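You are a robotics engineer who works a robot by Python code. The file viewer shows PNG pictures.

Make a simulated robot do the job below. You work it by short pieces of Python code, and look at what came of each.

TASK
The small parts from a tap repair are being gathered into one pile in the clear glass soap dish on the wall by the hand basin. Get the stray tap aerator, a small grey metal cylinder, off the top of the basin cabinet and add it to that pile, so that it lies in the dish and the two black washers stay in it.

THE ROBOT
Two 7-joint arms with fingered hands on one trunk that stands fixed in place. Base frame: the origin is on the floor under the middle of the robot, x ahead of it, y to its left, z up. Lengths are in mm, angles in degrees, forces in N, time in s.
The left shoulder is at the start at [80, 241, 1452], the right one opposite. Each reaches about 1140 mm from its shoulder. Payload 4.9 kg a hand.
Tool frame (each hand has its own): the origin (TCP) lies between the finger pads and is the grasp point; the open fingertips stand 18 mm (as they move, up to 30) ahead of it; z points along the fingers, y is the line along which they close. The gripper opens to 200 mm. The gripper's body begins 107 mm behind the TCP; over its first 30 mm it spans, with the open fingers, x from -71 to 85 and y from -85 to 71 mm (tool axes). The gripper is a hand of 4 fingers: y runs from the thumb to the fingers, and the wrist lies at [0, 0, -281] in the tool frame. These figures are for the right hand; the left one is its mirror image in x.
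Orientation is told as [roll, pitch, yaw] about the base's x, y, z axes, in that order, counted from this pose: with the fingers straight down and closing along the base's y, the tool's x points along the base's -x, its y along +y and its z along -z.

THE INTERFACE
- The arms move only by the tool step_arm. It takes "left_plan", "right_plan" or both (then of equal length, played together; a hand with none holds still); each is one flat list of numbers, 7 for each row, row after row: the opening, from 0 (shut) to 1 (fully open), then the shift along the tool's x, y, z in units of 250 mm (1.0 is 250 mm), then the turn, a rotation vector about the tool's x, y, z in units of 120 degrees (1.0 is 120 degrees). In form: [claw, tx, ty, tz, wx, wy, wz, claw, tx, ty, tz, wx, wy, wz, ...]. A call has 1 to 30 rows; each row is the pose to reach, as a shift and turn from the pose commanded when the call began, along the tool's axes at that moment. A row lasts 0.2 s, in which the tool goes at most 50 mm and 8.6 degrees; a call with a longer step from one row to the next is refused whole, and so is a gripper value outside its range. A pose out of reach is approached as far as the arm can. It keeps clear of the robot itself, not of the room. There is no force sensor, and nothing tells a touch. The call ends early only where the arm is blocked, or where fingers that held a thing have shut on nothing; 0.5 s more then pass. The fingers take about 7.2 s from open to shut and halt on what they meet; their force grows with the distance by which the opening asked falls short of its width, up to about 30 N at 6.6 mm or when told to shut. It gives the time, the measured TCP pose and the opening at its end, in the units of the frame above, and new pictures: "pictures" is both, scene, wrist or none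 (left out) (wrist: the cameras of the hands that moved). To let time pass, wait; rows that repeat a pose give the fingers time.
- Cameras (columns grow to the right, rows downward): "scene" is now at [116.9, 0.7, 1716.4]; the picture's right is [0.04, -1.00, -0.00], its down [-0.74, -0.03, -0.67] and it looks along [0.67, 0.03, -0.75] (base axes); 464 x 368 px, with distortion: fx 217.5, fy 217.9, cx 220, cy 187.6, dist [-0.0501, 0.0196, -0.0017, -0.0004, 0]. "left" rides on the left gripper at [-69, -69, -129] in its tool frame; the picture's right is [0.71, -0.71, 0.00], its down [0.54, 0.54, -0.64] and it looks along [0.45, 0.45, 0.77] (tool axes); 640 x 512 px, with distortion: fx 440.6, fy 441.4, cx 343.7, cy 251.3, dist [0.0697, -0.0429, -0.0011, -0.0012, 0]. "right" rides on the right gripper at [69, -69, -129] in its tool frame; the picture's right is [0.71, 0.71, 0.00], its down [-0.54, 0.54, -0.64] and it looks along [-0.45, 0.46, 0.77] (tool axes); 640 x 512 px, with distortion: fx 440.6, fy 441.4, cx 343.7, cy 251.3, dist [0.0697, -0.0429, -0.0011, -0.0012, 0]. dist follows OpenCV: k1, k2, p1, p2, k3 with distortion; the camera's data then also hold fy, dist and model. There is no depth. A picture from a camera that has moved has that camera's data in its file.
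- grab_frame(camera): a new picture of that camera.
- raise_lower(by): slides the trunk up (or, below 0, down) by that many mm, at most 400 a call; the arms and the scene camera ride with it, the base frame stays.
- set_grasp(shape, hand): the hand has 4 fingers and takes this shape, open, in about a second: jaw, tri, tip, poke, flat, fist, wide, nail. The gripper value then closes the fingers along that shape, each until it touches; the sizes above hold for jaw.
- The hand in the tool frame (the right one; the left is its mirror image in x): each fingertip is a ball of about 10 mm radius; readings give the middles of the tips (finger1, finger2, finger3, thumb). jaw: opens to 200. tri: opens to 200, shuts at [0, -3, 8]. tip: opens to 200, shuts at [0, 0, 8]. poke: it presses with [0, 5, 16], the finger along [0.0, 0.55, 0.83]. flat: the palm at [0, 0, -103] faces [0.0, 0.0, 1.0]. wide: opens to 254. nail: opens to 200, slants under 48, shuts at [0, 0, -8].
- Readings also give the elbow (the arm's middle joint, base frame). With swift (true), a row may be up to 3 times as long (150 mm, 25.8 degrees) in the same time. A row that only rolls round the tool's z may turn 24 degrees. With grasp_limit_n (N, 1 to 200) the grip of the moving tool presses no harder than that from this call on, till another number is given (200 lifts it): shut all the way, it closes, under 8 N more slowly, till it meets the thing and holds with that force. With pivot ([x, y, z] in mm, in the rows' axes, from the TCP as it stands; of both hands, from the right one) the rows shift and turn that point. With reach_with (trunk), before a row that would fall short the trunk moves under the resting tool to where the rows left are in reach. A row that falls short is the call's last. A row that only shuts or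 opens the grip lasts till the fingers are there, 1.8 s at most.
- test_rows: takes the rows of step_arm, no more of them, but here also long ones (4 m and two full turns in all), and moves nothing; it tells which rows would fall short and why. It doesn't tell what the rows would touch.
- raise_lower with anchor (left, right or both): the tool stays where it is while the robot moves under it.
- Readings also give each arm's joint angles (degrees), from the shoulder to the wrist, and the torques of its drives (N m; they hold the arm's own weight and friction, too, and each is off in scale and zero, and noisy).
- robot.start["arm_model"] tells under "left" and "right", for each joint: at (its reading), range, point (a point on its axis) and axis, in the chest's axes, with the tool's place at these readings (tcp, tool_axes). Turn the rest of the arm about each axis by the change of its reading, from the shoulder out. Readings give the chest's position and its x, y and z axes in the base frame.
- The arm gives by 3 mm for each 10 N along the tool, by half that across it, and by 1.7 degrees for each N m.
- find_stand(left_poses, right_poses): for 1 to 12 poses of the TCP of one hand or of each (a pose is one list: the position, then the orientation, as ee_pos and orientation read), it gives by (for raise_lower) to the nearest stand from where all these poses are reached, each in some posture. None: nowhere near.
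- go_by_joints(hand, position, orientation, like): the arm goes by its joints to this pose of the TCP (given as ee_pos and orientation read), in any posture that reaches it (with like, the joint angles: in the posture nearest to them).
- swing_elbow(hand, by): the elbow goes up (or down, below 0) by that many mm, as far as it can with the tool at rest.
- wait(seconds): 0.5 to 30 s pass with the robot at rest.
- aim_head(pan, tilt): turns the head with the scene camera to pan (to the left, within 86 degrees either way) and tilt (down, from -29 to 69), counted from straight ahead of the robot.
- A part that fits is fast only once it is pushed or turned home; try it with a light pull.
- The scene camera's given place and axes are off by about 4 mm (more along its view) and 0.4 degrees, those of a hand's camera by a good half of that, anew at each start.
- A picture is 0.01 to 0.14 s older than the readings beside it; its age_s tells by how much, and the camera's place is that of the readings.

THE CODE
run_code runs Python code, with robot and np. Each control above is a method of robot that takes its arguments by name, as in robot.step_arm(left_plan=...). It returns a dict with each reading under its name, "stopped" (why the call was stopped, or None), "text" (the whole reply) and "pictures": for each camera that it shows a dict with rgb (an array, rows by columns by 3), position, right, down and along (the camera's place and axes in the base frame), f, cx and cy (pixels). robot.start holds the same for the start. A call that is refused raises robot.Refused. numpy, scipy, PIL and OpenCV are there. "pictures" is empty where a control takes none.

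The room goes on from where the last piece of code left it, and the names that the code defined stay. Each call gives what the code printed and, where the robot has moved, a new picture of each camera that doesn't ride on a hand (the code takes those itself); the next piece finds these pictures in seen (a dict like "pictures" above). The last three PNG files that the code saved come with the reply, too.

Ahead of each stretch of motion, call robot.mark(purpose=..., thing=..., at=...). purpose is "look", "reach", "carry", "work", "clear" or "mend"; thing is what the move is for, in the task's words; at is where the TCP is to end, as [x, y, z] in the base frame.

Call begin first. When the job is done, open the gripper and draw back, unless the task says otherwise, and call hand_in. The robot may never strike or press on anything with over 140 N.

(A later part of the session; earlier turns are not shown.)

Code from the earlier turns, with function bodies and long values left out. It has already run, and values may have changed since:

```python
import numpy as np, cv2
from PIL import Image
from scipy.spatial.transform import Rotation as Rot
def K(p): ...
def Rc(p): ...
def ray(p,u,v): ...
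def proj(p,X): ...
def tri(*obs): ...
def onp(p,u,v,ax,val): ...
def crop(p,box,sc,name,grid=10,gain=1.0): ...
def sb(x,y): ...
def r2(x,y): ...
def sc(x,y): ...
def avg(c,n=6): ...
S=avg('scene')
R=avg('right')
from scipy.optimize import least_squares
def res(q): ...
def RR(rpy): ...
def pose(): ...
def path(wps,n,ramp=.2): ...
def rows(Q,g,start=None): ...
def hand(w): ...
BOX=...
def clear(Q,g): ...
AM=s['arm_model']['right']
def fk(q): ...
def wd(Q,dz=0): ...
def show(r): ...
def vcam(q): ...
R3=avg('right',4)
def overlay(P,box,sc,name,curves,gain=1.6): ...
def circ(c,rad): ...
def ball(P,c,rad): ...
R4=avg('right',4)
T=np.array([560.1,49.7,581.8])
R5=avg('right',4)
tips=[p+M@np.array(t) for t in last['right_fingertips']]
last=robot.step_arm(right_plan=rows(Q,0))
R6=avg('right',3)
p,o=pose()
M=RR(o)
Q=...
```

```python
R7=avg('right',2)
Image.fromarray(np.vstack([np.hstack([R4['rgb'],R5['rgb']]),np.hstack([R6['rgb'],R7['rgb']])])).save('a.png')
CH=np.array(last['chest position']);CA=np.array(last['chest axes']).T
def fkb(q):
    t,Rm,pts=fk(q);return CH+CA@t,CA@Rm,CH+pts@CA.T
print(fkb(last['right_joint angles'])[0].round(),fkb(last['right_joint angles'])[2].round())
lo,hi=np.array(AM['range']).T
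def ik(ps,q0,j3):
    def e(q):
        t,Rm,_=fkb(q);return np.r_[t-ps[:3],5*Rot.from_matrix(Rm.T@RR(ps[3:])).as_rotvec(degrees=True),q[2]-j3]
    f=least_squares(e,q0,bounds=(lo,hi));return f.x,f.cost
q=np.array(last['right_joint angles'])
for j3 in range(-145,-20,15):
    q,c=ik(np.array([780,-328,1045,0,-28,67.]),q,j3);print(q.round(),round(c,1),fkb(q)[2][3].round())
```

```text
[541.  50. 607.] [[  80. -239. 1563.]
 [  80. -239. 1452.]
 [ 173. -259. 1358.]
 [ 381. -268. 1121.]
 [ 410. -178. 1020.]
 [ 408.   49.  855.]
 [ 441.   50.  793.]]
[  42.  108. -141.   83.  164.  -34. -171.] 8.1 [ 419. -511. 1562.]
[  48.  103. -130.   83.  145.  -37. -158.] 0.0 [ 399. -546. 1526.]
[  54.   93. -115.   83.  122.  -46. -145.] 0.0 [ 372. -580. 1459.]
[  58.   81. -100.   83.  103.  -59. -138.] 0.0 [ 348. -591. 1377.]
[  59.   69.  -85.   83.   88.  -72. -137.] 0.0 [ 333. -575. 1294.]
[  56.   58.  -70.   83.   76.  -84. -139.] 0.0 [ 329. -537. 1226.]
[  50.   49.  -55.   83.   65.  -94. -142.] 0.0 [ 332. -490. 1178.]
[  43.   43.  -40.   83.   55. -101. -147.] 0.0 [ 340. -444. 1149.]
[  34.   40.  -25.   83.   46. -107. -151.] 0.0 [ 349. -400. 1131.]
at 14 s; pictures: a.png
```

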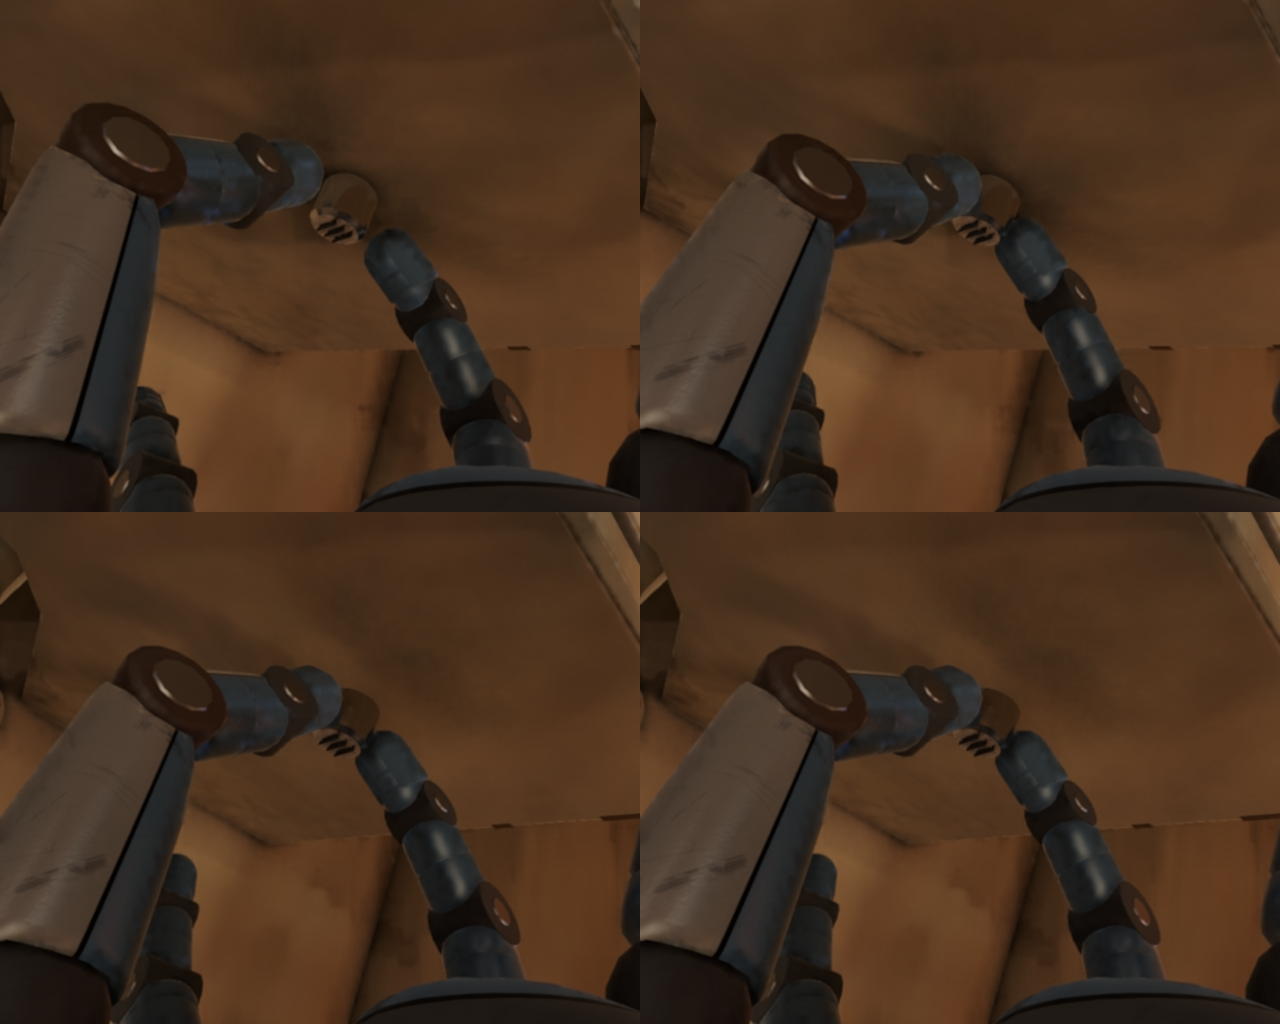

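```python
def sim(Q):
    q=np.array(last['right_joint angles'],float);out=[]
    for ps in Q:
        for it in range(6):
            t,Rm,_=fkb(q);e=np.r_[ps[:3]-t,5*Rot.from_matrix(RR(ps[3:])@Rm.T).as_rotvec(degrees=True)]
            J=[]
            for i in range(7):
                q2=q.copy();q2[i]+=.01;t2,R2_,_=fkb(q2);J.append(np.r_[t2-t,5*Rot.from_matrix(R2_@Rm.T).as_rotvec(degrees=True)]/.01)
            q=q+np.linalg.pinv(np.array(J).T)@e*(.4 if it<4 else 1)
        out.append(np.r_[q,fkb(q)[2][3]])
    return np.array(out)
np.set_printoptions(suppress=True,linewidth=150)
print(sim(Q)[::3].round())
p,o=pose()
C={}
C['a']=[(p,o),([430,45,622],[0,-28,0]),([378,25,690],[0,-26,4]),([385,-15,800],[0,-22,12]),([480,-110,940],[0,-20,28]),([620,-250,1060],[0,-24,50]),([755,-333,1088],[0,-28,67])]
C['b']=[(p,o),([430,45,622],[0,-28,5]),([385,40,690],[0,-28,18]),([400,20,800],[0,-28,38]),([490,-70,940],[0,-28,56]),([620,-230,1060],[0,-28,65]),([755,-333,1088],[0,-28,67])]
for k,w in C.items():
    Q=path(w,29,.2);print(k,wd(Q).min(),clear(Q[2:],20));print(sim(Q)[::4].round())
    print(robot.test_rows(right_plan=rows(np.vstack([Q,[780,-328,1045,0,-28,67]]),0))['text'])
```

```text
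[[  12.   45. -124.   73.   13.  -59.   19.  379. -266. 1118.]
 [  15.   44. -128.   80.    9.  -64.   23.  369. -282. 1111.]
 [  21.   47. -139.   98.    4.  -73.   26.  374. -322. 1124.]
 [  26.   60. -147.  118.    3.  -74.   23.  423. -384. 1201.]
 [  31.   77. -152.  134.    1.  -69.   19.  454. -445. 1314.]
 [  37.   96. -152.  140.    1.  -51.   15.  449. -494. 1463.]
 [  43.  114. -151.  138.   -2.  -26.   13.  402. -515. 1599.]
 [  49.  123. -146.  127.   -7.   -1.   10.  355. -523. 1665.]
 [  49.  121. -143.  109.   -9.   19.    7.  359. -525. 1658.]
 [  46.  118. -142.   95.   -9.   30.    6.  384. -516. 1632.]]
a 410.0 {'cab': (59, 'f2', 0), 'basin': (3, 'f3', 9), 'bowl': (3, 'f3', 0), 'wall': (44, 'f3', 26), 'stub': (24, 'wrist', 26), 'lwall': (232, 'body', 0), 'tap': (30, 'f3', 20), 'spout': (31, 'f3', 16)}
[[  12.   45. -124.   73.   13.  -59.   19.  379. -266. 1118.]
 [  16.   43. -130.   84.    7.  -68.   25.  360. -288. 1105.]
 [  24.   53. -138.  111.   10.  -79.   24.  398. -354. 1157.]
 [  32.   73. -137.  131.   22.  -74.   13.  448. -438. 1290.]
 [  41.   96. -133.  134.   37.  -51.   -6.  438. -509. 1472.]
 [  43.  119. -140.  127.   52.  -16.  -30.  392. -498. 1645.]
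 [  25.  127. -170.  104.   46.   26.  -31.  428. -391. 1691.]
 [  23.  122. -174.   89.   39.   38.  -29.  449. -391. 1657.]]
every row is in reach
right fingertips at the last pose, as now bent (base frame): [[744.0, -420.0, 986.0], [767.0, -319.0, 1039.0], [824.0, -232.0, 1095.0], [799.0, -332.0, 1038.0]]
b 432.0 {'cab': (59, 'f2', 0), 'basin': (25, 'f3', 5), 'bowl': (3, 'f3', 0), 'wall': (44, 'f3', 26), 'stub': (24, 'wrist', 26), 'lwall': (234, 'body', 0), 'tap': (43, 'f3', 21), 'spout': (60, 'th', 16)}
[[  12.   45. -124.   73.   13.  -59.   19.  379. -266. 1118.]
 [  16.   44. -132.   85.    7.  -66.   24.  366. -292. 1110.]
 [  20.   59. -142.  112.    5.  -69.   17.  433. -343. 1195.]
 [  25.   84. -144.  129.   10.  -53.    5.  491. -401. 1376.]
 [  32.  107. -145.  131.   13.  -25.   -2.  462. -452. 1554.]
 [  39.  122. -147.  122.   11.    2.   -6.  403. -473. 1657.]
 [  39.  122. -151.  101.    9.   24.   -7.  401. -476. 1658.]
 [  38.  119. -152.   89.    8.   33.   -7.  416. -474. 1635.]]
every row is in reach
right fingertips at the last pose, as now bent (base frame): [[744.0, -420.0, 986.0], [767.0, -319.0, 1039.0], [824.0, -232.0, 1095.0], [799.0, -332.0, 1038.0]]
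at 14 s; pictures: scene
```

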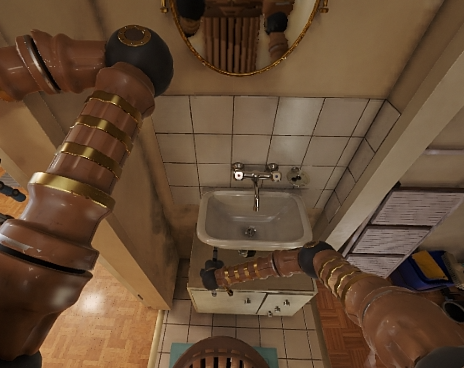

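```python
BOX['dish']=([740,-363,1015],[857,-256,1046])
def hand(w,sp=None):
    sp=sp or (120 if w<15 else 146); zt=5 if sp<130 else -13
    H=[]
    for sg,nm in((1,'f1'),(-1,'f3')):
        for t in np.linspace(0,1,12): H.append((nm,[sg*(58+(sp-58)*t),0,-123+(123+zt)*t],14 if t<.9 else 11))
    h=max(w,20)/2
    for sg,nm in((1,'f2'),(-1,'th')):
        J=np.array([[0,58,-123],[0,55+h*.7,-38],[0,h+24,-8],[0,h+10,8]])*[1,sg,1]
        for a,b in zip(J[:-1],J[1:]):
            for t in (0,.33,.66): H.append((nm,a+(b-a)*t,13))
        H.append((nm,J[-1],10))
    for a in np.arange(0,360,30): H.append(('body',[42*np.cos(np.radians(a)),42*np.sin(np.radians(a)),-136],32))
    H+=[('cam',[69,-69,-135],25),('neck',[0,0,-190],55),('neck',[0,0,-230],45),('wrist',[0,0,-281],55),('aer',[0,0,10],15)]
    return H
C={}
C['c']=[(p,o),([430,45,620],[0,-28,4]),([385,35,690],[0,-28,16]),([395,0,810],[0,-28,34]),([470,-100,960],[0,-28,52]),([610,-270,1025],[0,-28,63]),([700,-328,1078],[0,-28,67]),([760,-333,1085],[0,-28,67])]
C['d']=[(p,o),([430,45,620],[0,-28,0]),([372,30,690],[0,-27,2]),([368,0,810],[0,-24,8]),([460,-110,960],[0,-20,20]),([590,-280,1030],[0,-20,42]),([695,-330,1080],[0,-25,60]),([760,-333,1085],[0,-28,67])]
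C['e']=[(p,o),([430,45,620],[0,-28,4]),([382,30,690],[0,-26,14]),([390,-5,810],[0,-23,32]),([470,-110,960],[0,-20,52]),([605,-275,1025],[0,-20,64]),([700,-328,1078],[0,-20,70]),([760,-333,1085],[0,-20,70])]
for k,w in C.items():
    Q=path(w,29,.2);print(k,wd(Q).min(),clear(Q[2:],0));print(sim(Q)[::4].round())
    print(robot.test_rows(right_plan=rows(np.vstack([Q,np.r_[780,-328,1045,Q[-1,3:]]]),0))['text'])
    print(clear(np.array([np.r_[780,-328,1045,Q[-1,3:]]]),36))
```

```text
c 394.0 {'cab': (22, 'aer', 0), 'basin': (34, 'f3', 9), 'bowl': (16, 'f3', 0), 'wall': (34, 'th', 26), 'stub': (29, 'wrist', 26), 'lwall': (238, 'f2', 0), 'tap': (16, 'f3', 22), 'spout': (27, 'f3', 18), 'dish': (14, 'aer', 24)}
[[  12.   45. -124.   73.   13.  -59.   19.  379. -266. 1118.]
 [  16.   43. -132.   85.    7.  -67.   24.  364. -291. 1108.]
 [  22.   59. -143.  114.    5.  -71.   18.  431. -352. 1196.]
 [  27.   84. -145.  133.    9.  -58.    8.  482. -422. 1370.]
 [  37.  108. -146.  135.   10.  -29.   -0.  442. -483. 1557.]
 [  44.  117. -148.  121.    5.    1.   -5.  391. -512. 1626.]
 [  43.  120. -149.  100.    3.   26.   -6.  388. -501. 1647.]
 [  39.  117. -150.   88.    3.   33.   -4.  416. -481. 1626.]]
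every row is in reach
right fingertips at the last pose, as now bent (base frame): [[744.0, -420.0, 986.0], [767.0, -319.0, 1039.0], [824.0, -232.0, 1095.0], [799.0, -332.0, 1038.0]]
{'cab': (418, 'f1', 0), 'basin': (106, 'f1', 0), 'bowl': (198, 'f1', 0), 'wall': (9, 'th', 0), 'stub': (34, 'wrist', 0), 'lwall': (566, 'f3', 0), 'tap': (12, 'f3', 0), 'spout': (112, 'f3', 0), 'dish': (-15, 'aer', 0)}
d 382.0 {'cab': (22, 'aer', 0), 'basin': (32, 'f3', 10), 'bowl': (16, 'f3', 0), 'wall': (34, 'th', 26), 'stub': (29, 'wrist', 26), 'lwall': (237, 'f2', 0), 'tap': (5, 'f3', 21), 'spout': (14, 'f3', 16), 'dish': (15, 'aer', 24)}
[[  12.   45. -124.   73.   13.  -59.   19.  378. -266. 1118.]
 [  16.   42. -131.   84.    7.  -69.   26.  359. -289. 1104.]
 [  24.   51. -137.  112.    9.  -84.   26.  391. -348. 1147.]
 [  32.   69. -134.  134.   22.  -83.   17.  438. -432. 1263.]
 [  46.   91. -129.  139.   37.  -61.   -4.  414. -539. 1437.]
 [  51.  114. -136.  128.   57.  -24.  -37.  366. -549. 1606.]
 [  17.  128. -182.  104.   57.   32.  -39.  440. -354. 1694.]
 [  16.  122. -184.   88.   50.   43.  -36.  465. -352. 1653.]]
every row is in reach
right fingertips at the last pose, as now bent (base frame): [[744.0, -420.0, 986.0], [767.0, -319.0, 1039.0], [824.0, -232.0, 1095.0], [799.0, -332.0, 1038.0]]
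{'cab': (418, 'f1', 0), 'basin': (106, 'f1', 0), 'bowl': (198, 'f1', 0), 'wall': (9, 'th', 0), 'stub': (34, 'wrist', 0), 'lwall': (566, 'f3', 0), 'tap': (12, 'f3', 0), 'spout': (112, 'f3', 0), 'dish': (-15, 'aer', 0)}
e 404.0 {'cab': (22, 'aer', 0), 'basin': (33, 'f3', 9), 'bowl': (16, 'f3', 0), 'wall': (30, 'th', 26), 'stub': (52, 'cam', 25), 'lwall': (238, 'f2', 0), 'tap': (1, 'f3', 22), 'spout': (14, 'f3', 18), 'dish': (14, 'aer', 24)}
[[  12.   45. -124.   73.   13.  -59.   19.  379. -266. 1118.]
 [  16.   43. -132.   85.    7.  -67.   24.  364. -291. 1109.]
 [  22.   59. -141.  114.   10.  -71.   17.  429. -355. 1195.]
 [  27.   84. -142.  132.   21.  -58.    3.  486. -415. 1376.]
 [  33.  110. -144.  134.   30.  -29.  -13.  454. -454. 1575.]
 [  32.  123. -157.  121.   30.    2.  -22.  422. -437. 1664.]
 [  25.  126. -169.  100.   24.   29.  -20.  431. -396. 1684.]
 [  21.  122. -172.   87.   22.   37.  -15.  454. -379. 1658.]]
every row is in reach
right fingertips at the last pose, as now bent (base frame): [[746.0, -429.0, 1000.0], [766.0, -321.0, 1038.0], [821.0, -224.0, 1080.0], [799.0, -332.0, 1037.0]]
{'cab': (437, 'f1', 0), 'basin': (127, 'f1', 0), 'bowl': (220, 'f1', 0), 'wall': (5, 'th', 0), 'stub': (57, 'cam', 0), 'lwall': (554, 'f3', 0), 'tap': (-6, 'f3', 0), 'spout': (91, 'f3', 0), 'dish': (-15, 'aer', 0)}
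at 14 s; pictures: scene
```

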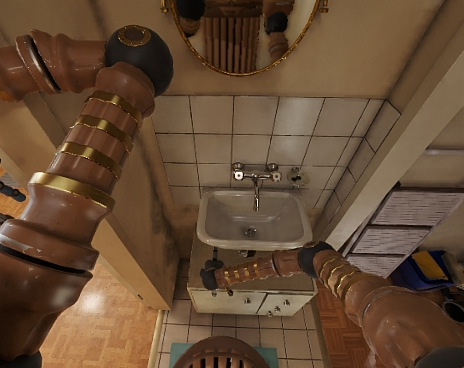

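```python
print('flange',tri((S,272,166.5),(R,379,292)),'pipe',onp(R,402,281,1,-203),'knob base',onp(R,425,277,1,-203))
BOX['tap']=([738,-226,1000],[800,-25,1102]);BOX['tap2']=([800,-232,1000],[857,-25,1073])
def lean(rpy,a): return (Rot.from_euler('y',-a,degrees=True)*Rot.from_euler('xyz',rpy,degrees=True)).as_euler('xyz',degrees=True)
axT=RR([0,-28,0]).T@[0,0,1.]
for pit in(-28,-32):
  for yaw in(56,62,68):
    for a in(0,7):
        e=lean([0,pit,yaw],a);tcp=np.array([780,-322,1039])-RR(e)@[0,0,8]
        c=clear(np.array([np.r_[tcp,e]]*2),[0,32])
        print(pit,yaw,a,e.round(1),'tilt',round(np.degrees(np.arccos(min(1,(RR(e)@axT)[2])))),{k:c[k][:2] for k in('wall','stub','tap','tap2')})
```

```text
flange (array([ 856.2, -207.7, 1041.5]), [0.9, 0.9]) pipe [ 818.6 -203.  1042.6] knob base [ 783.  -203.  1061.5]
-28 56 0 [  0. -28.  56.] tilt 0 {'wall': (-1, 'f3'), 'stub': (46, 'cam'), 'tap': (25, 'f3'), 'tap2': (14, 'f3')}
-28 56 7 [ -6.8 -31.7  59.4] tilt 7 {'wall': (11, 'f3'), 'stub': (46, 'cam'), 'tap': (21, 'f3'), 'tap2': (21, 'f3')}
-28 62 0 [  0. -28.  62.] tilt 0 {'wall': (10, 'f3'), 'stub': (41, 'wrist'), 'tap': (17, 'f3'), 'tap2': (14, 'f3')}
-28 62 7 [ -7.2 -31.1  65.6] tilt 7 {'wall': (21, 'th'), 'stub': (42, 'wrist'), 'tap': (11, 'f3'), 'tap2': (20, 'f3')}
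-28 68 0 [ -0. -28.  68.] tilt 0 {'wall': (11, 'th'), 'stub': (35, 'wrist'), 'tap': (7, 'f3'), 'tap2': (14, 'f3')}
-28 68 7 [ -7.5 -30.4  71.7] tilt 7 {'wall': (16, 'th'), 'stub': (35, 'wrist'), 'tap': (1, 'f3'), 'tap2': (18, 'f3')}
-32 56 0 [  0. -32.  56.] tilt 4 {'wall': (3, 'f3'), 'stub': (34, 'wrist'), 'tap': (27, 'f3'), 'tap2': (22, 'f3')}
-32 56 7 [ -7.1 -35.7  60. ] tilt 10 {'wall': (15, 'f3'), 'stub': (39, 'wrist'), 'tap': (21, 'f3'), 'tap2': (28, 'f3')}
-32 62 0 [  0. -32.  62.] tilt 4 {'wall': (13, 'f3'), 'stub': (26, 'wrist'), 'tap': (17, 'f3'), 'tap2': (21, 'f3')}
-32 62 7 [ -7.6 -35.1  66.2] tilt 10 {'wall': (22, 'th'), 'stub': (27, 'wrist'), 'tap': (11, 'f3'), 'tap2': (26, 'f3')}
-32 68 0 [  0. -32.  68.] tilt 4 {'wall': (12, 'th'), 'stub': (19, 'wrist'), 'tap': (7, 'f3'), 'tap2': (21, 'f3')}
-32 68 7 [ -7.9 -34.4  72.3] tilt 9 {'wall': (17, 'th'), 'stub': (19, 'wrist'), 'tap': (1, 'f3'), 'tap2': (25, 'f3')}
at 14 s; pictures: none, as the robot has not moved
```

```python
EF=[-7,-32,63]
w=[(p,o),([430,45,618],[0,-28,4]),([385,35,690],[0,-28,16]),([395,0,810],[0,-28,34]),([465,-105,960],[-2,-29,51]),([595,-275,1035],[-5,-31,60]),([695,-335,1085],EF),([765,-331,1083],EF)]
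Q=path(w,30,.2);print(wd(Q).min(),clear(Q[2:],0));print(sim(Q)[::4].round())
t=robot.test_rows(right_plan=rows(Q,0))['text'];print(t)
t2=robot.test_rows(right_plan=rows(np.vstack([Q[1:],np.r_[778,-326,1043,EF]]),0))['text'];print(t2)
if t.startswith('every') and t2.startswith('every'):
    last=robot.step_arm(right_plan=rows(Q,0));show(last)
    R8=avg('right',4);S8=avg('scene',3)
    crop(R8,(0,0,640,512),2,'a.png',grid=40,gain=1.3)
    crop(S8,(240,100,400,220),7,'b.png',gain=1.4)
```

```text
384.0 {'cab': (21, 'aer', 0), 'basin': (35, 'f3', 9), 'bowl': (15, 'f3', 0), 'wall': (33, 'f3', 27), 'stub': (35, 'cam', 23), 'lwall': (238, 'f2', 0), 'tap': (32, 'f3', 26), 'spout': (43, 'f3', 18), 'dish': (14, 'aer', 27), 'tap2': (59, 'f3', 27)}
[[  12.   45. -124.   73.   13.  -59.   19.  379. -266. 1118.]
 [  16.   43. -131.   84.    7.  -66.   24.  364. -289. 1108.]
 [  21.   58. -143.  112.    5.  -71.   19.  426. -348. 1188.]
 [  27.   82. -145.  133.    8.  -61.    9.  480. -417. 1353.]
 [  37.  105. -146.  138.    8.  -38.    2.  444. -489. 1533.]
 [  49.  116. -145.  128.    1.  -12.   -2.  369. -541. 1616.]
 [  53.  120. -142.  112.   -1.   10.   -3.  342. -548. 1646.]
 [  46.  117. -144.   97.    0.   18.   -1.  387. -519. 1623.]]
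every row is in reach
right fingertips at the last pose, as now bent (base frame): [[725.0, -416.0, 1017.0], [755.0, -320.0, 1075.0], [814.0, -242.0, 1141.0], [785.0, -337.0, 1078.0]]
every row is in reach
right fingertips at the last pose, as now bent (base frame): [[738.0, -411.0, 977.0], [767.0, -315.0, 1035.0], [827.0, -237.0, 1101.0], [798.0, -332.0, 1038.0]]
stopped None
clock 20.9
right_ee_pos [767.7, -333.6, 1082.8]
right_orientation [-6.7, -32.0, 62.8]
right_gripper_width 18.7
right_fingertips [[115.1, 0.0, 6.2], [-0.2, 18.8, 7.2], [-116.8, -0.1, 5.8], [-0.2, -17.2, 6.9]]
right_joint angles [49.0, 114.2, -137.8, 96.7, -17.1, 19.2, 14.2]
right_joint torques [0.75, 35.38, 9.93, -7.12, 0.38, -0.43, 0.19]
right_elbow [379.3, -539.9, 1606.6]
chest position [6.3, -1.8, 1452.1]
at 21 s; pictures: scene, a.png, b.png
```

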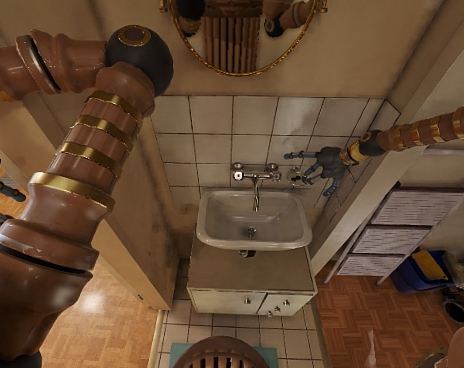

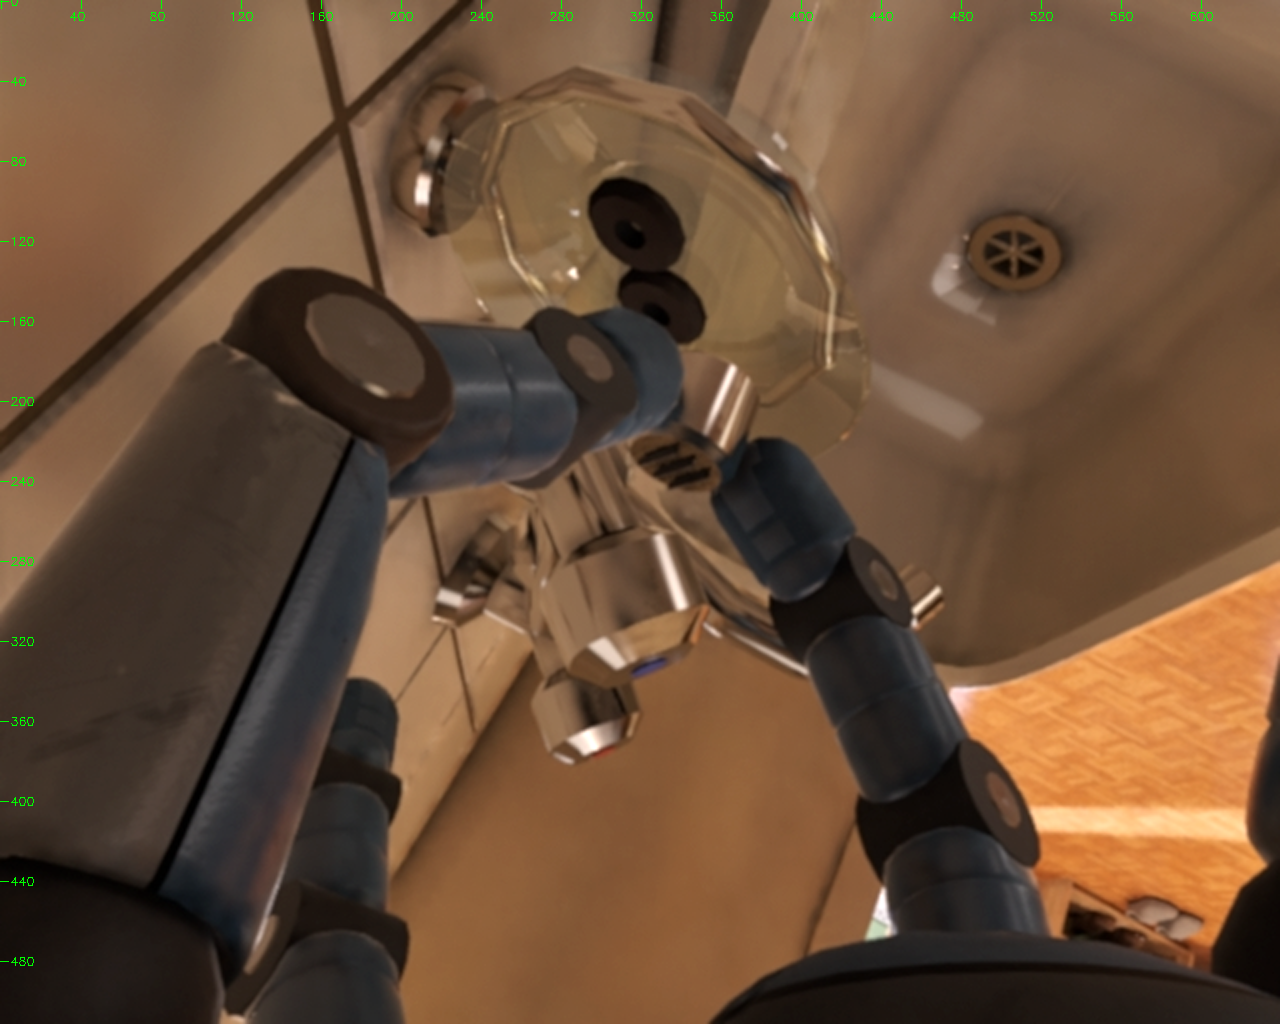

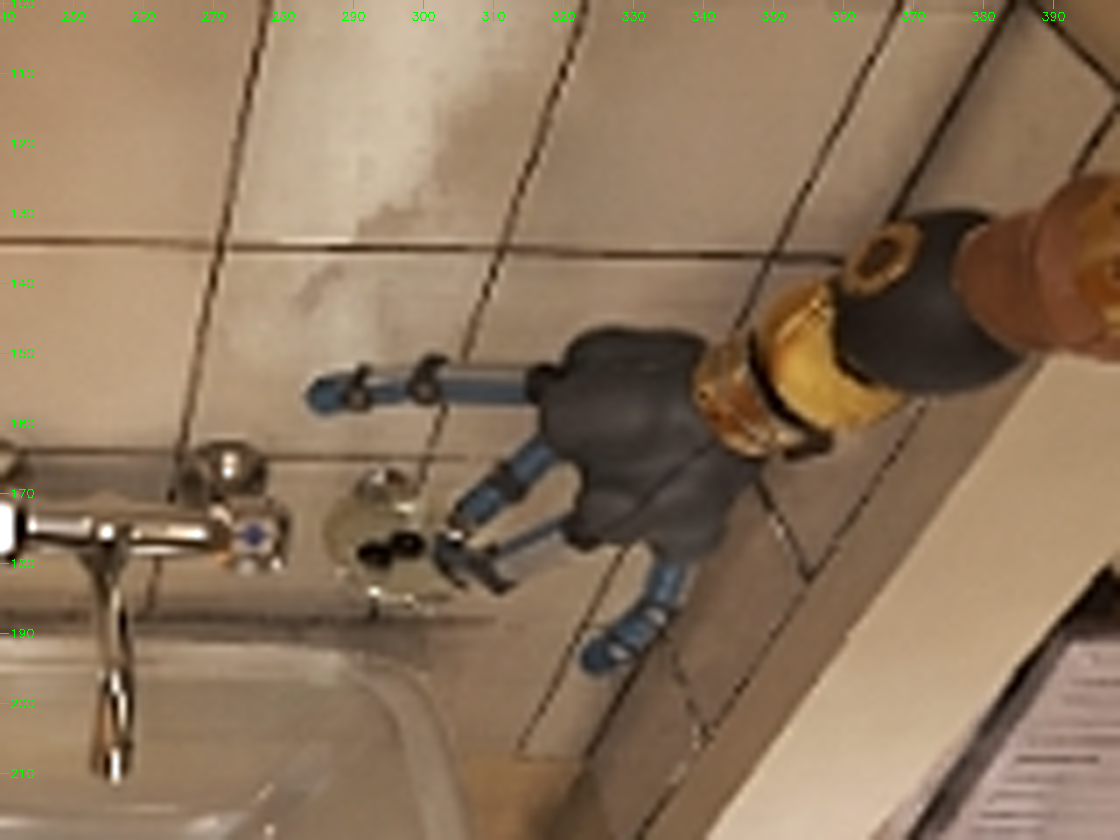

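```python
print({k:v for k,v in R8.items() if k!='rgb'})
print('washer R',tri((S,297.7,177.3),(R,349.3,220.6),(R8,317.5,111.5)),tri((R,349.3,220.6),(R8,317.5,111.5)))
print('washer L',tri((S,292.8,178.6),(R,367.2,225.8),(R8,330.5,153)),tri((R,367.2,225.8),(R8,330.5,153)))
print('tile',tri((R,*r2(620,499)),(R8,*r2(340,116))),'blue',tri((R,*r2(891,556)),(R8,*r2(650,667))),'drain',tri((R,*r2(945,306)),(R8,*r2(1014,253))))
crop(R8,(190,15,450,245),5,'a.png',gain=1.5)
overlay(R8,(190,15,450,245),5,'b.png',[(circ([793.8,-309.4,1043.2],52),(0,255,0)),(circ([793.8,-309.4,1026],28),(255,0,0))],gain=1.5)
```

```text
{'position': array([ 755. , -472.5, 1161.5]), 'right': array([-0.8788, -0.1752, -0.444 ]), 'down': array([-0.4747,  0.4179,  0.7746]), 'along': array([ 0.0498,  0.8914, -0.4503]), 'f': 440.6, 'cx': 343.7, 'cy': 251.3, 'fy': 441.4, 'dist': array([ 0.0697, -0.0429, -0.0011, -0.0012,  0.    ]), 'model': 'radial', 'age_s': 0.13}
washer R (array([ 805.2, -318. , 1028.5]), [0.3, 0.8, 0.7]) (array([ 806.2, -316. , 1026.1]), [0.4, 0.4])
washer L (array([ 795.7, -295.1, 1027.9]), [1.0, 0.1, 1.0]) (array([ 795.3, -295.1, 1027.4]), [0.4, 0.4])
tile (array([ 859.7, -333.3, 1052.3]), [1.0, 1.0]) blue (array([ 755.5, -203. , 1082.5]), [0.8, 0.8]) drain (array([ 686. , -120.3,  750.1]), [0.3, 0.3])
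at 21 s; pictures: a.png, b.png
```

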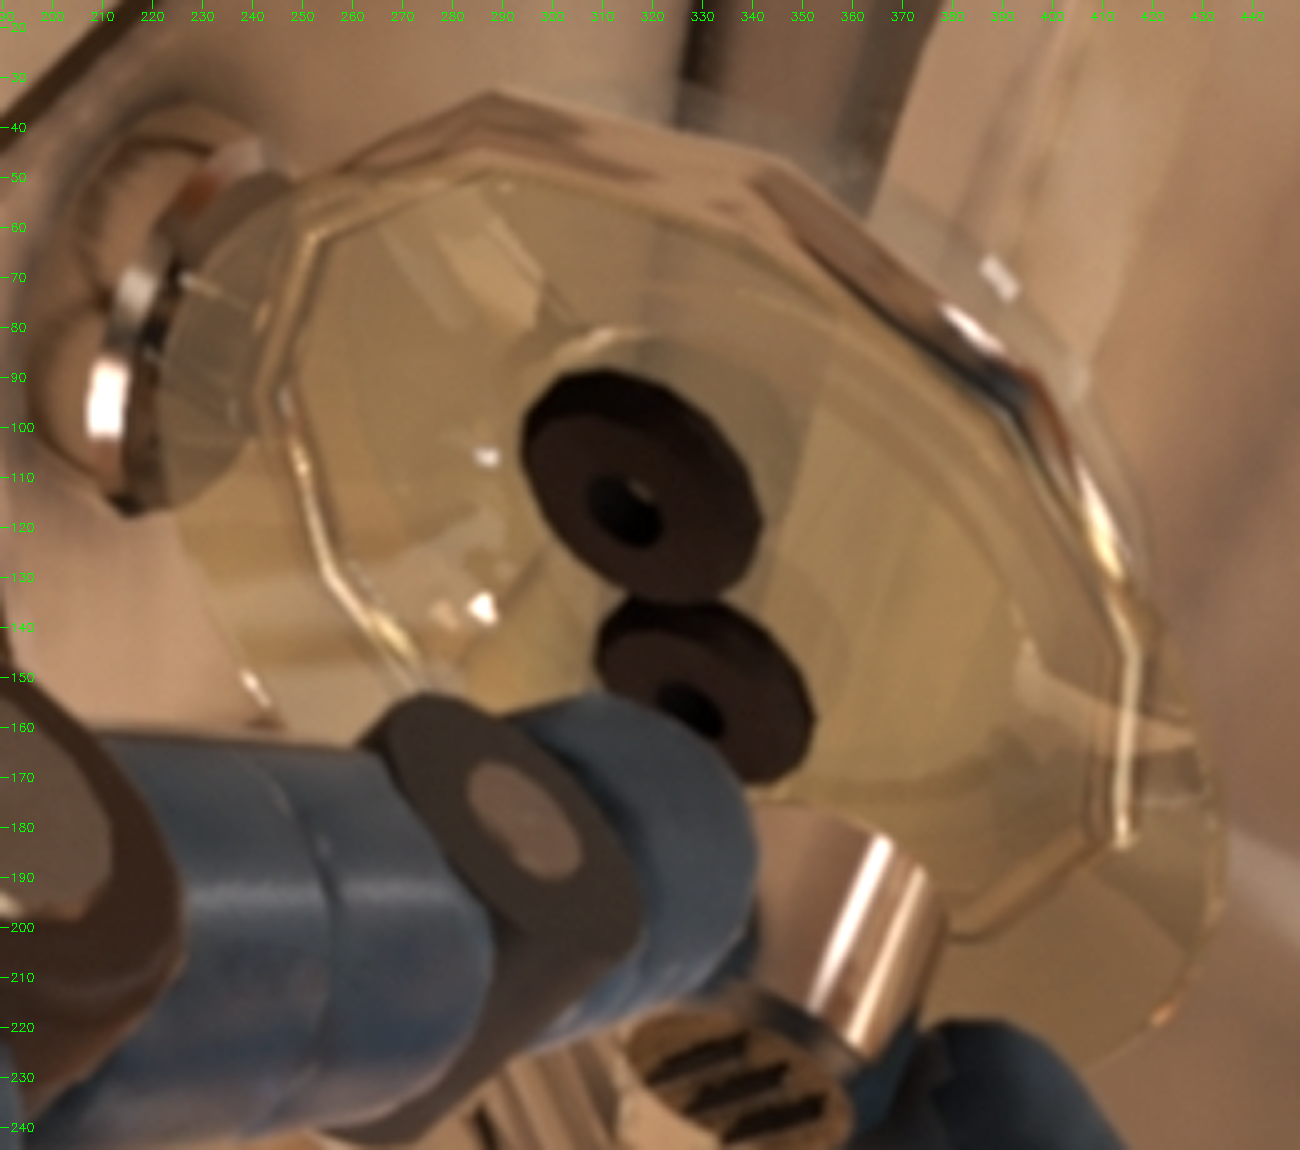

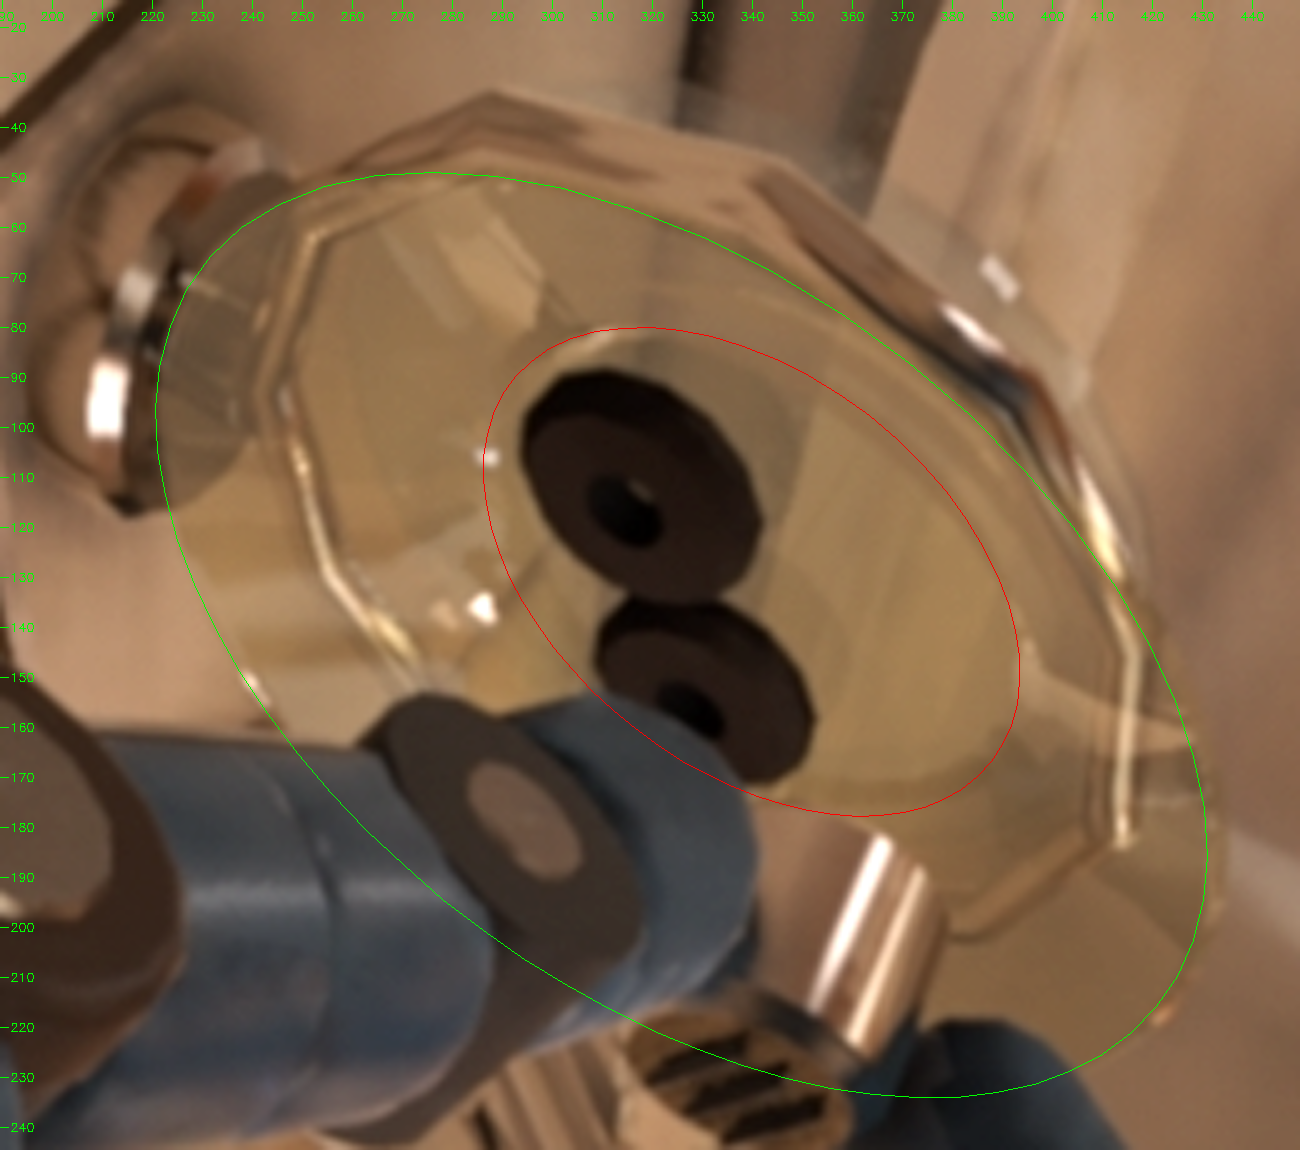

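```python
B=T-[0,0,19.5]
cb=Rc(R4).T@(B-R4['position']);ct=Rc(R4).T@(T-R4['position'])
Bn=R8['position']+Rc(R8)@cb;print('bottom now',Bn.round(1),proj(R8,R8['position']+Rc(R8)@ct))
p,o=pose()
d=np.array([782.5,-322.5,1028.0])-Bn;print(d,p+d)
Q=path([(p,o),(p+[d[0]*.85,d[1]*.85,d[2]*.4],o),(p+d,o)],8,.45)
print(Q[:,:3].round(1));print(clear(Q[-1:],30))
t=robot.test_rows(right_plan=rows(Q,0))['text'];print(t)
if t.startswith('every') and abs(d[2])<42:
    robot.mark(purpose='carry',thing='tap aerator',at=[float(x) for x in (p+d).round()])
    last=robot.step_arm(right_plan=rows(Q,0));show(last)
    R9=avg('right',4);S9=avg('scene',3)
    print('bottom',(R9['position']+Rc(R9)@cb).round(1))
    crop(R9,(190,60,470,300),5,'a.png',gain=1.5)
    crop(S9,(260,140,350,210),12,'b.png',gain=1.4)
```

```text
bottom now [ 771.6 -329.  1063.8] [[336.20390013 230.90003448]]
[ 10.92157419   6.50264621 -35.822596  ] [ 778.62157419 -327.09735379 1046.977404  ]
[[ 768.8 -332.9 1081.7]
 [ 771.3 -331.4 1078.9]
 [ 774.8 -329.4 1074.2]
 [ 777.2 -327.9 1066.8]
 [ 778.1 -327.4 1058.9]
 [ 778.5 -327.2 1052.7]
 [ 778.6 -327.1 1048.7]
 [ 778.6 -327.1 1047. ]]
{'cab': (411, 'f1', 0), 'basin': (95, 'f1', 0), 'bowl': (188, 'f1', 0), 'wall': (15, 'f3', 0), 'stub': (40, 'wrist', 0), 'lwall': (573, 'f3', 0), 'tap': (34, 'f3', 0), 'spout': (125, 'f3', 0), 'dish': (-15, 'aer', 0), 'tap2': (51, 'f3', 0)}
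every row is in reach
right fingertips at the last pose, as now bent (base frame): [[736.0, -410.0, 981.0], [766.0, -313.0, 1039.0], [826.0, -235.0, 1104.0], [795.0, -331.0, 1043.0]]
stopped None
clock 22.9
right_ee_pos [779.1, -326.2, 1049.1]
right_orientation [-6.6, -32.1, 62.8]
right_gripper_width 18.9
right_fingertips [[115.1, 0.0, 6.2], [-2.0, 17.6, 8.0], [-116.6, -0.3, 5.8], [-0.2, -17.2, 6.9]]
right_joint angles [48.6, 108.7, -136.2, 93.2, -26.3, 19.3, 20.6]
right_joint torques [0.38, 31.84, 8.48, -4.75, -0.01, 0.31, 0.1]
right_elbow [387.7, -543.3, 1566.1]
chest position [7.1, -0.3, 1451.1]
bottom [ 784.6 -323.4 1031.5]
at 23 s; pictures: scene, a.png, b.png
```

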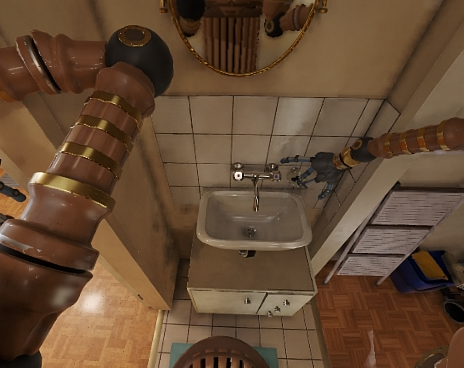

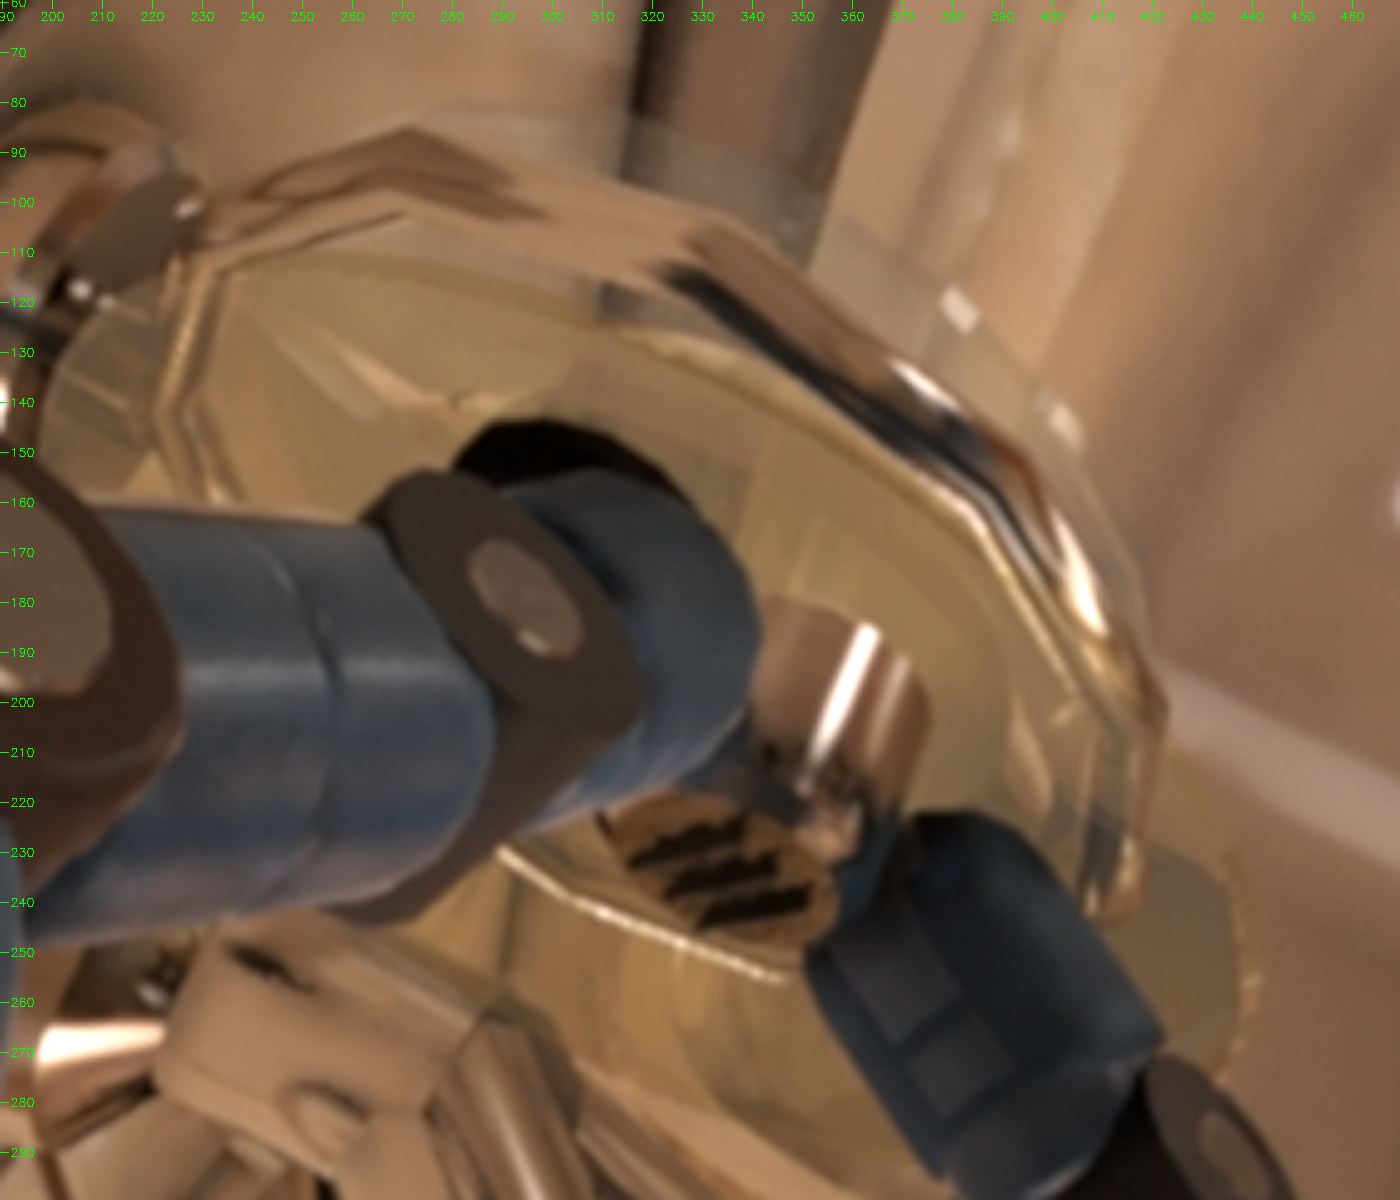

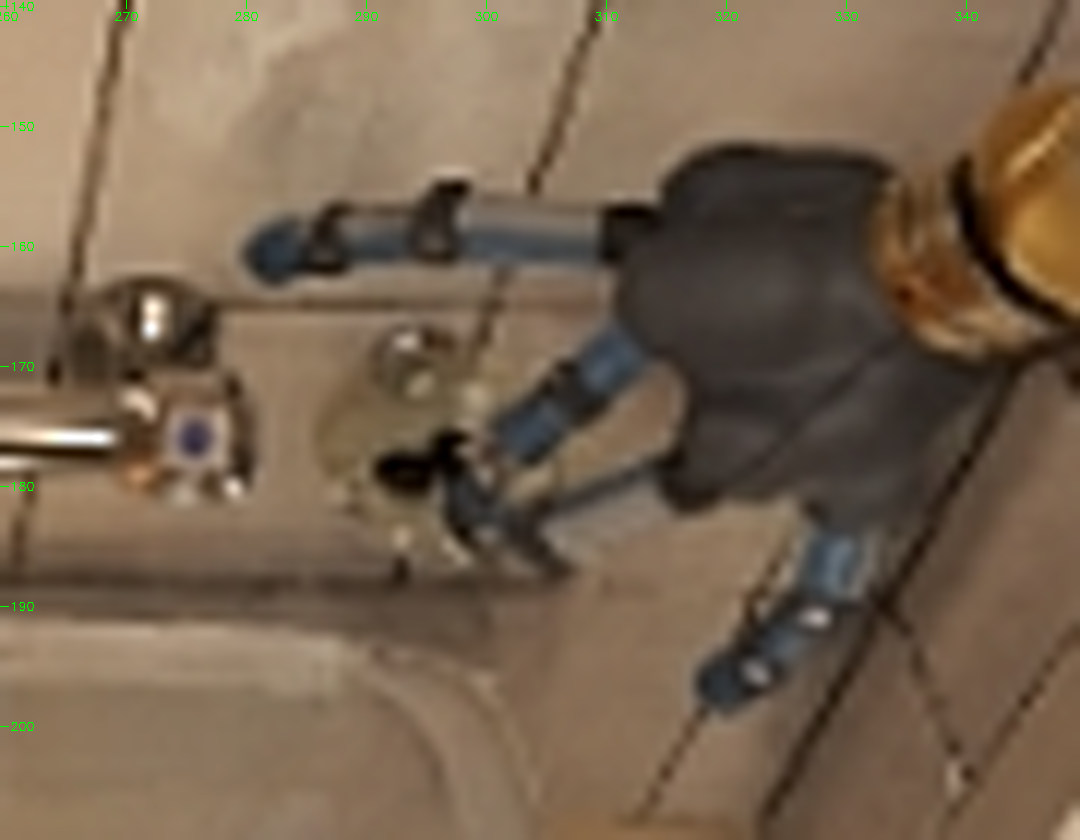

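```python
robot.mark(purpose='clear',thing='tap aerator',at=[640,-350,1150])
last=robot.step_arm(right_plan=[29/200,0,0,0,0,0,0]);show(last)
R10=avg('right',4);S10=avg('scene',3)
crop(R10,(190,60,470,300),5,'a.png',gain=1.5)
crop(S10,(260,140,350,210),12,'b.png',gain=1.4)
```

```text
stopped None
clock 24.2
right_ee_pos [779.6, -324.7, 1049.2]
right_orientation [-6.6, -32.0, 62.9]
right_gripper_width 31.4
right_fingertips [[118.5, 1.1, 4.1], [-3.2, 19.9, 6.6], [-119.4, -0.3, 4.5], [0.0, -23.4, 6.8]]
right_joint angles [48.5, 108.7, -136.3, 93.3, -26.4, 19.1, 20.6]
right_joint torques [1.62, 33.42, 8.43, -4.49, 0.11, 0.47, 0.08]
right_elbow [387.7, -543.3, 1566.1]
chest position [6.0, -2.6, 1452.6]
at 24 s; pictures: scene, a.png, b.png
```

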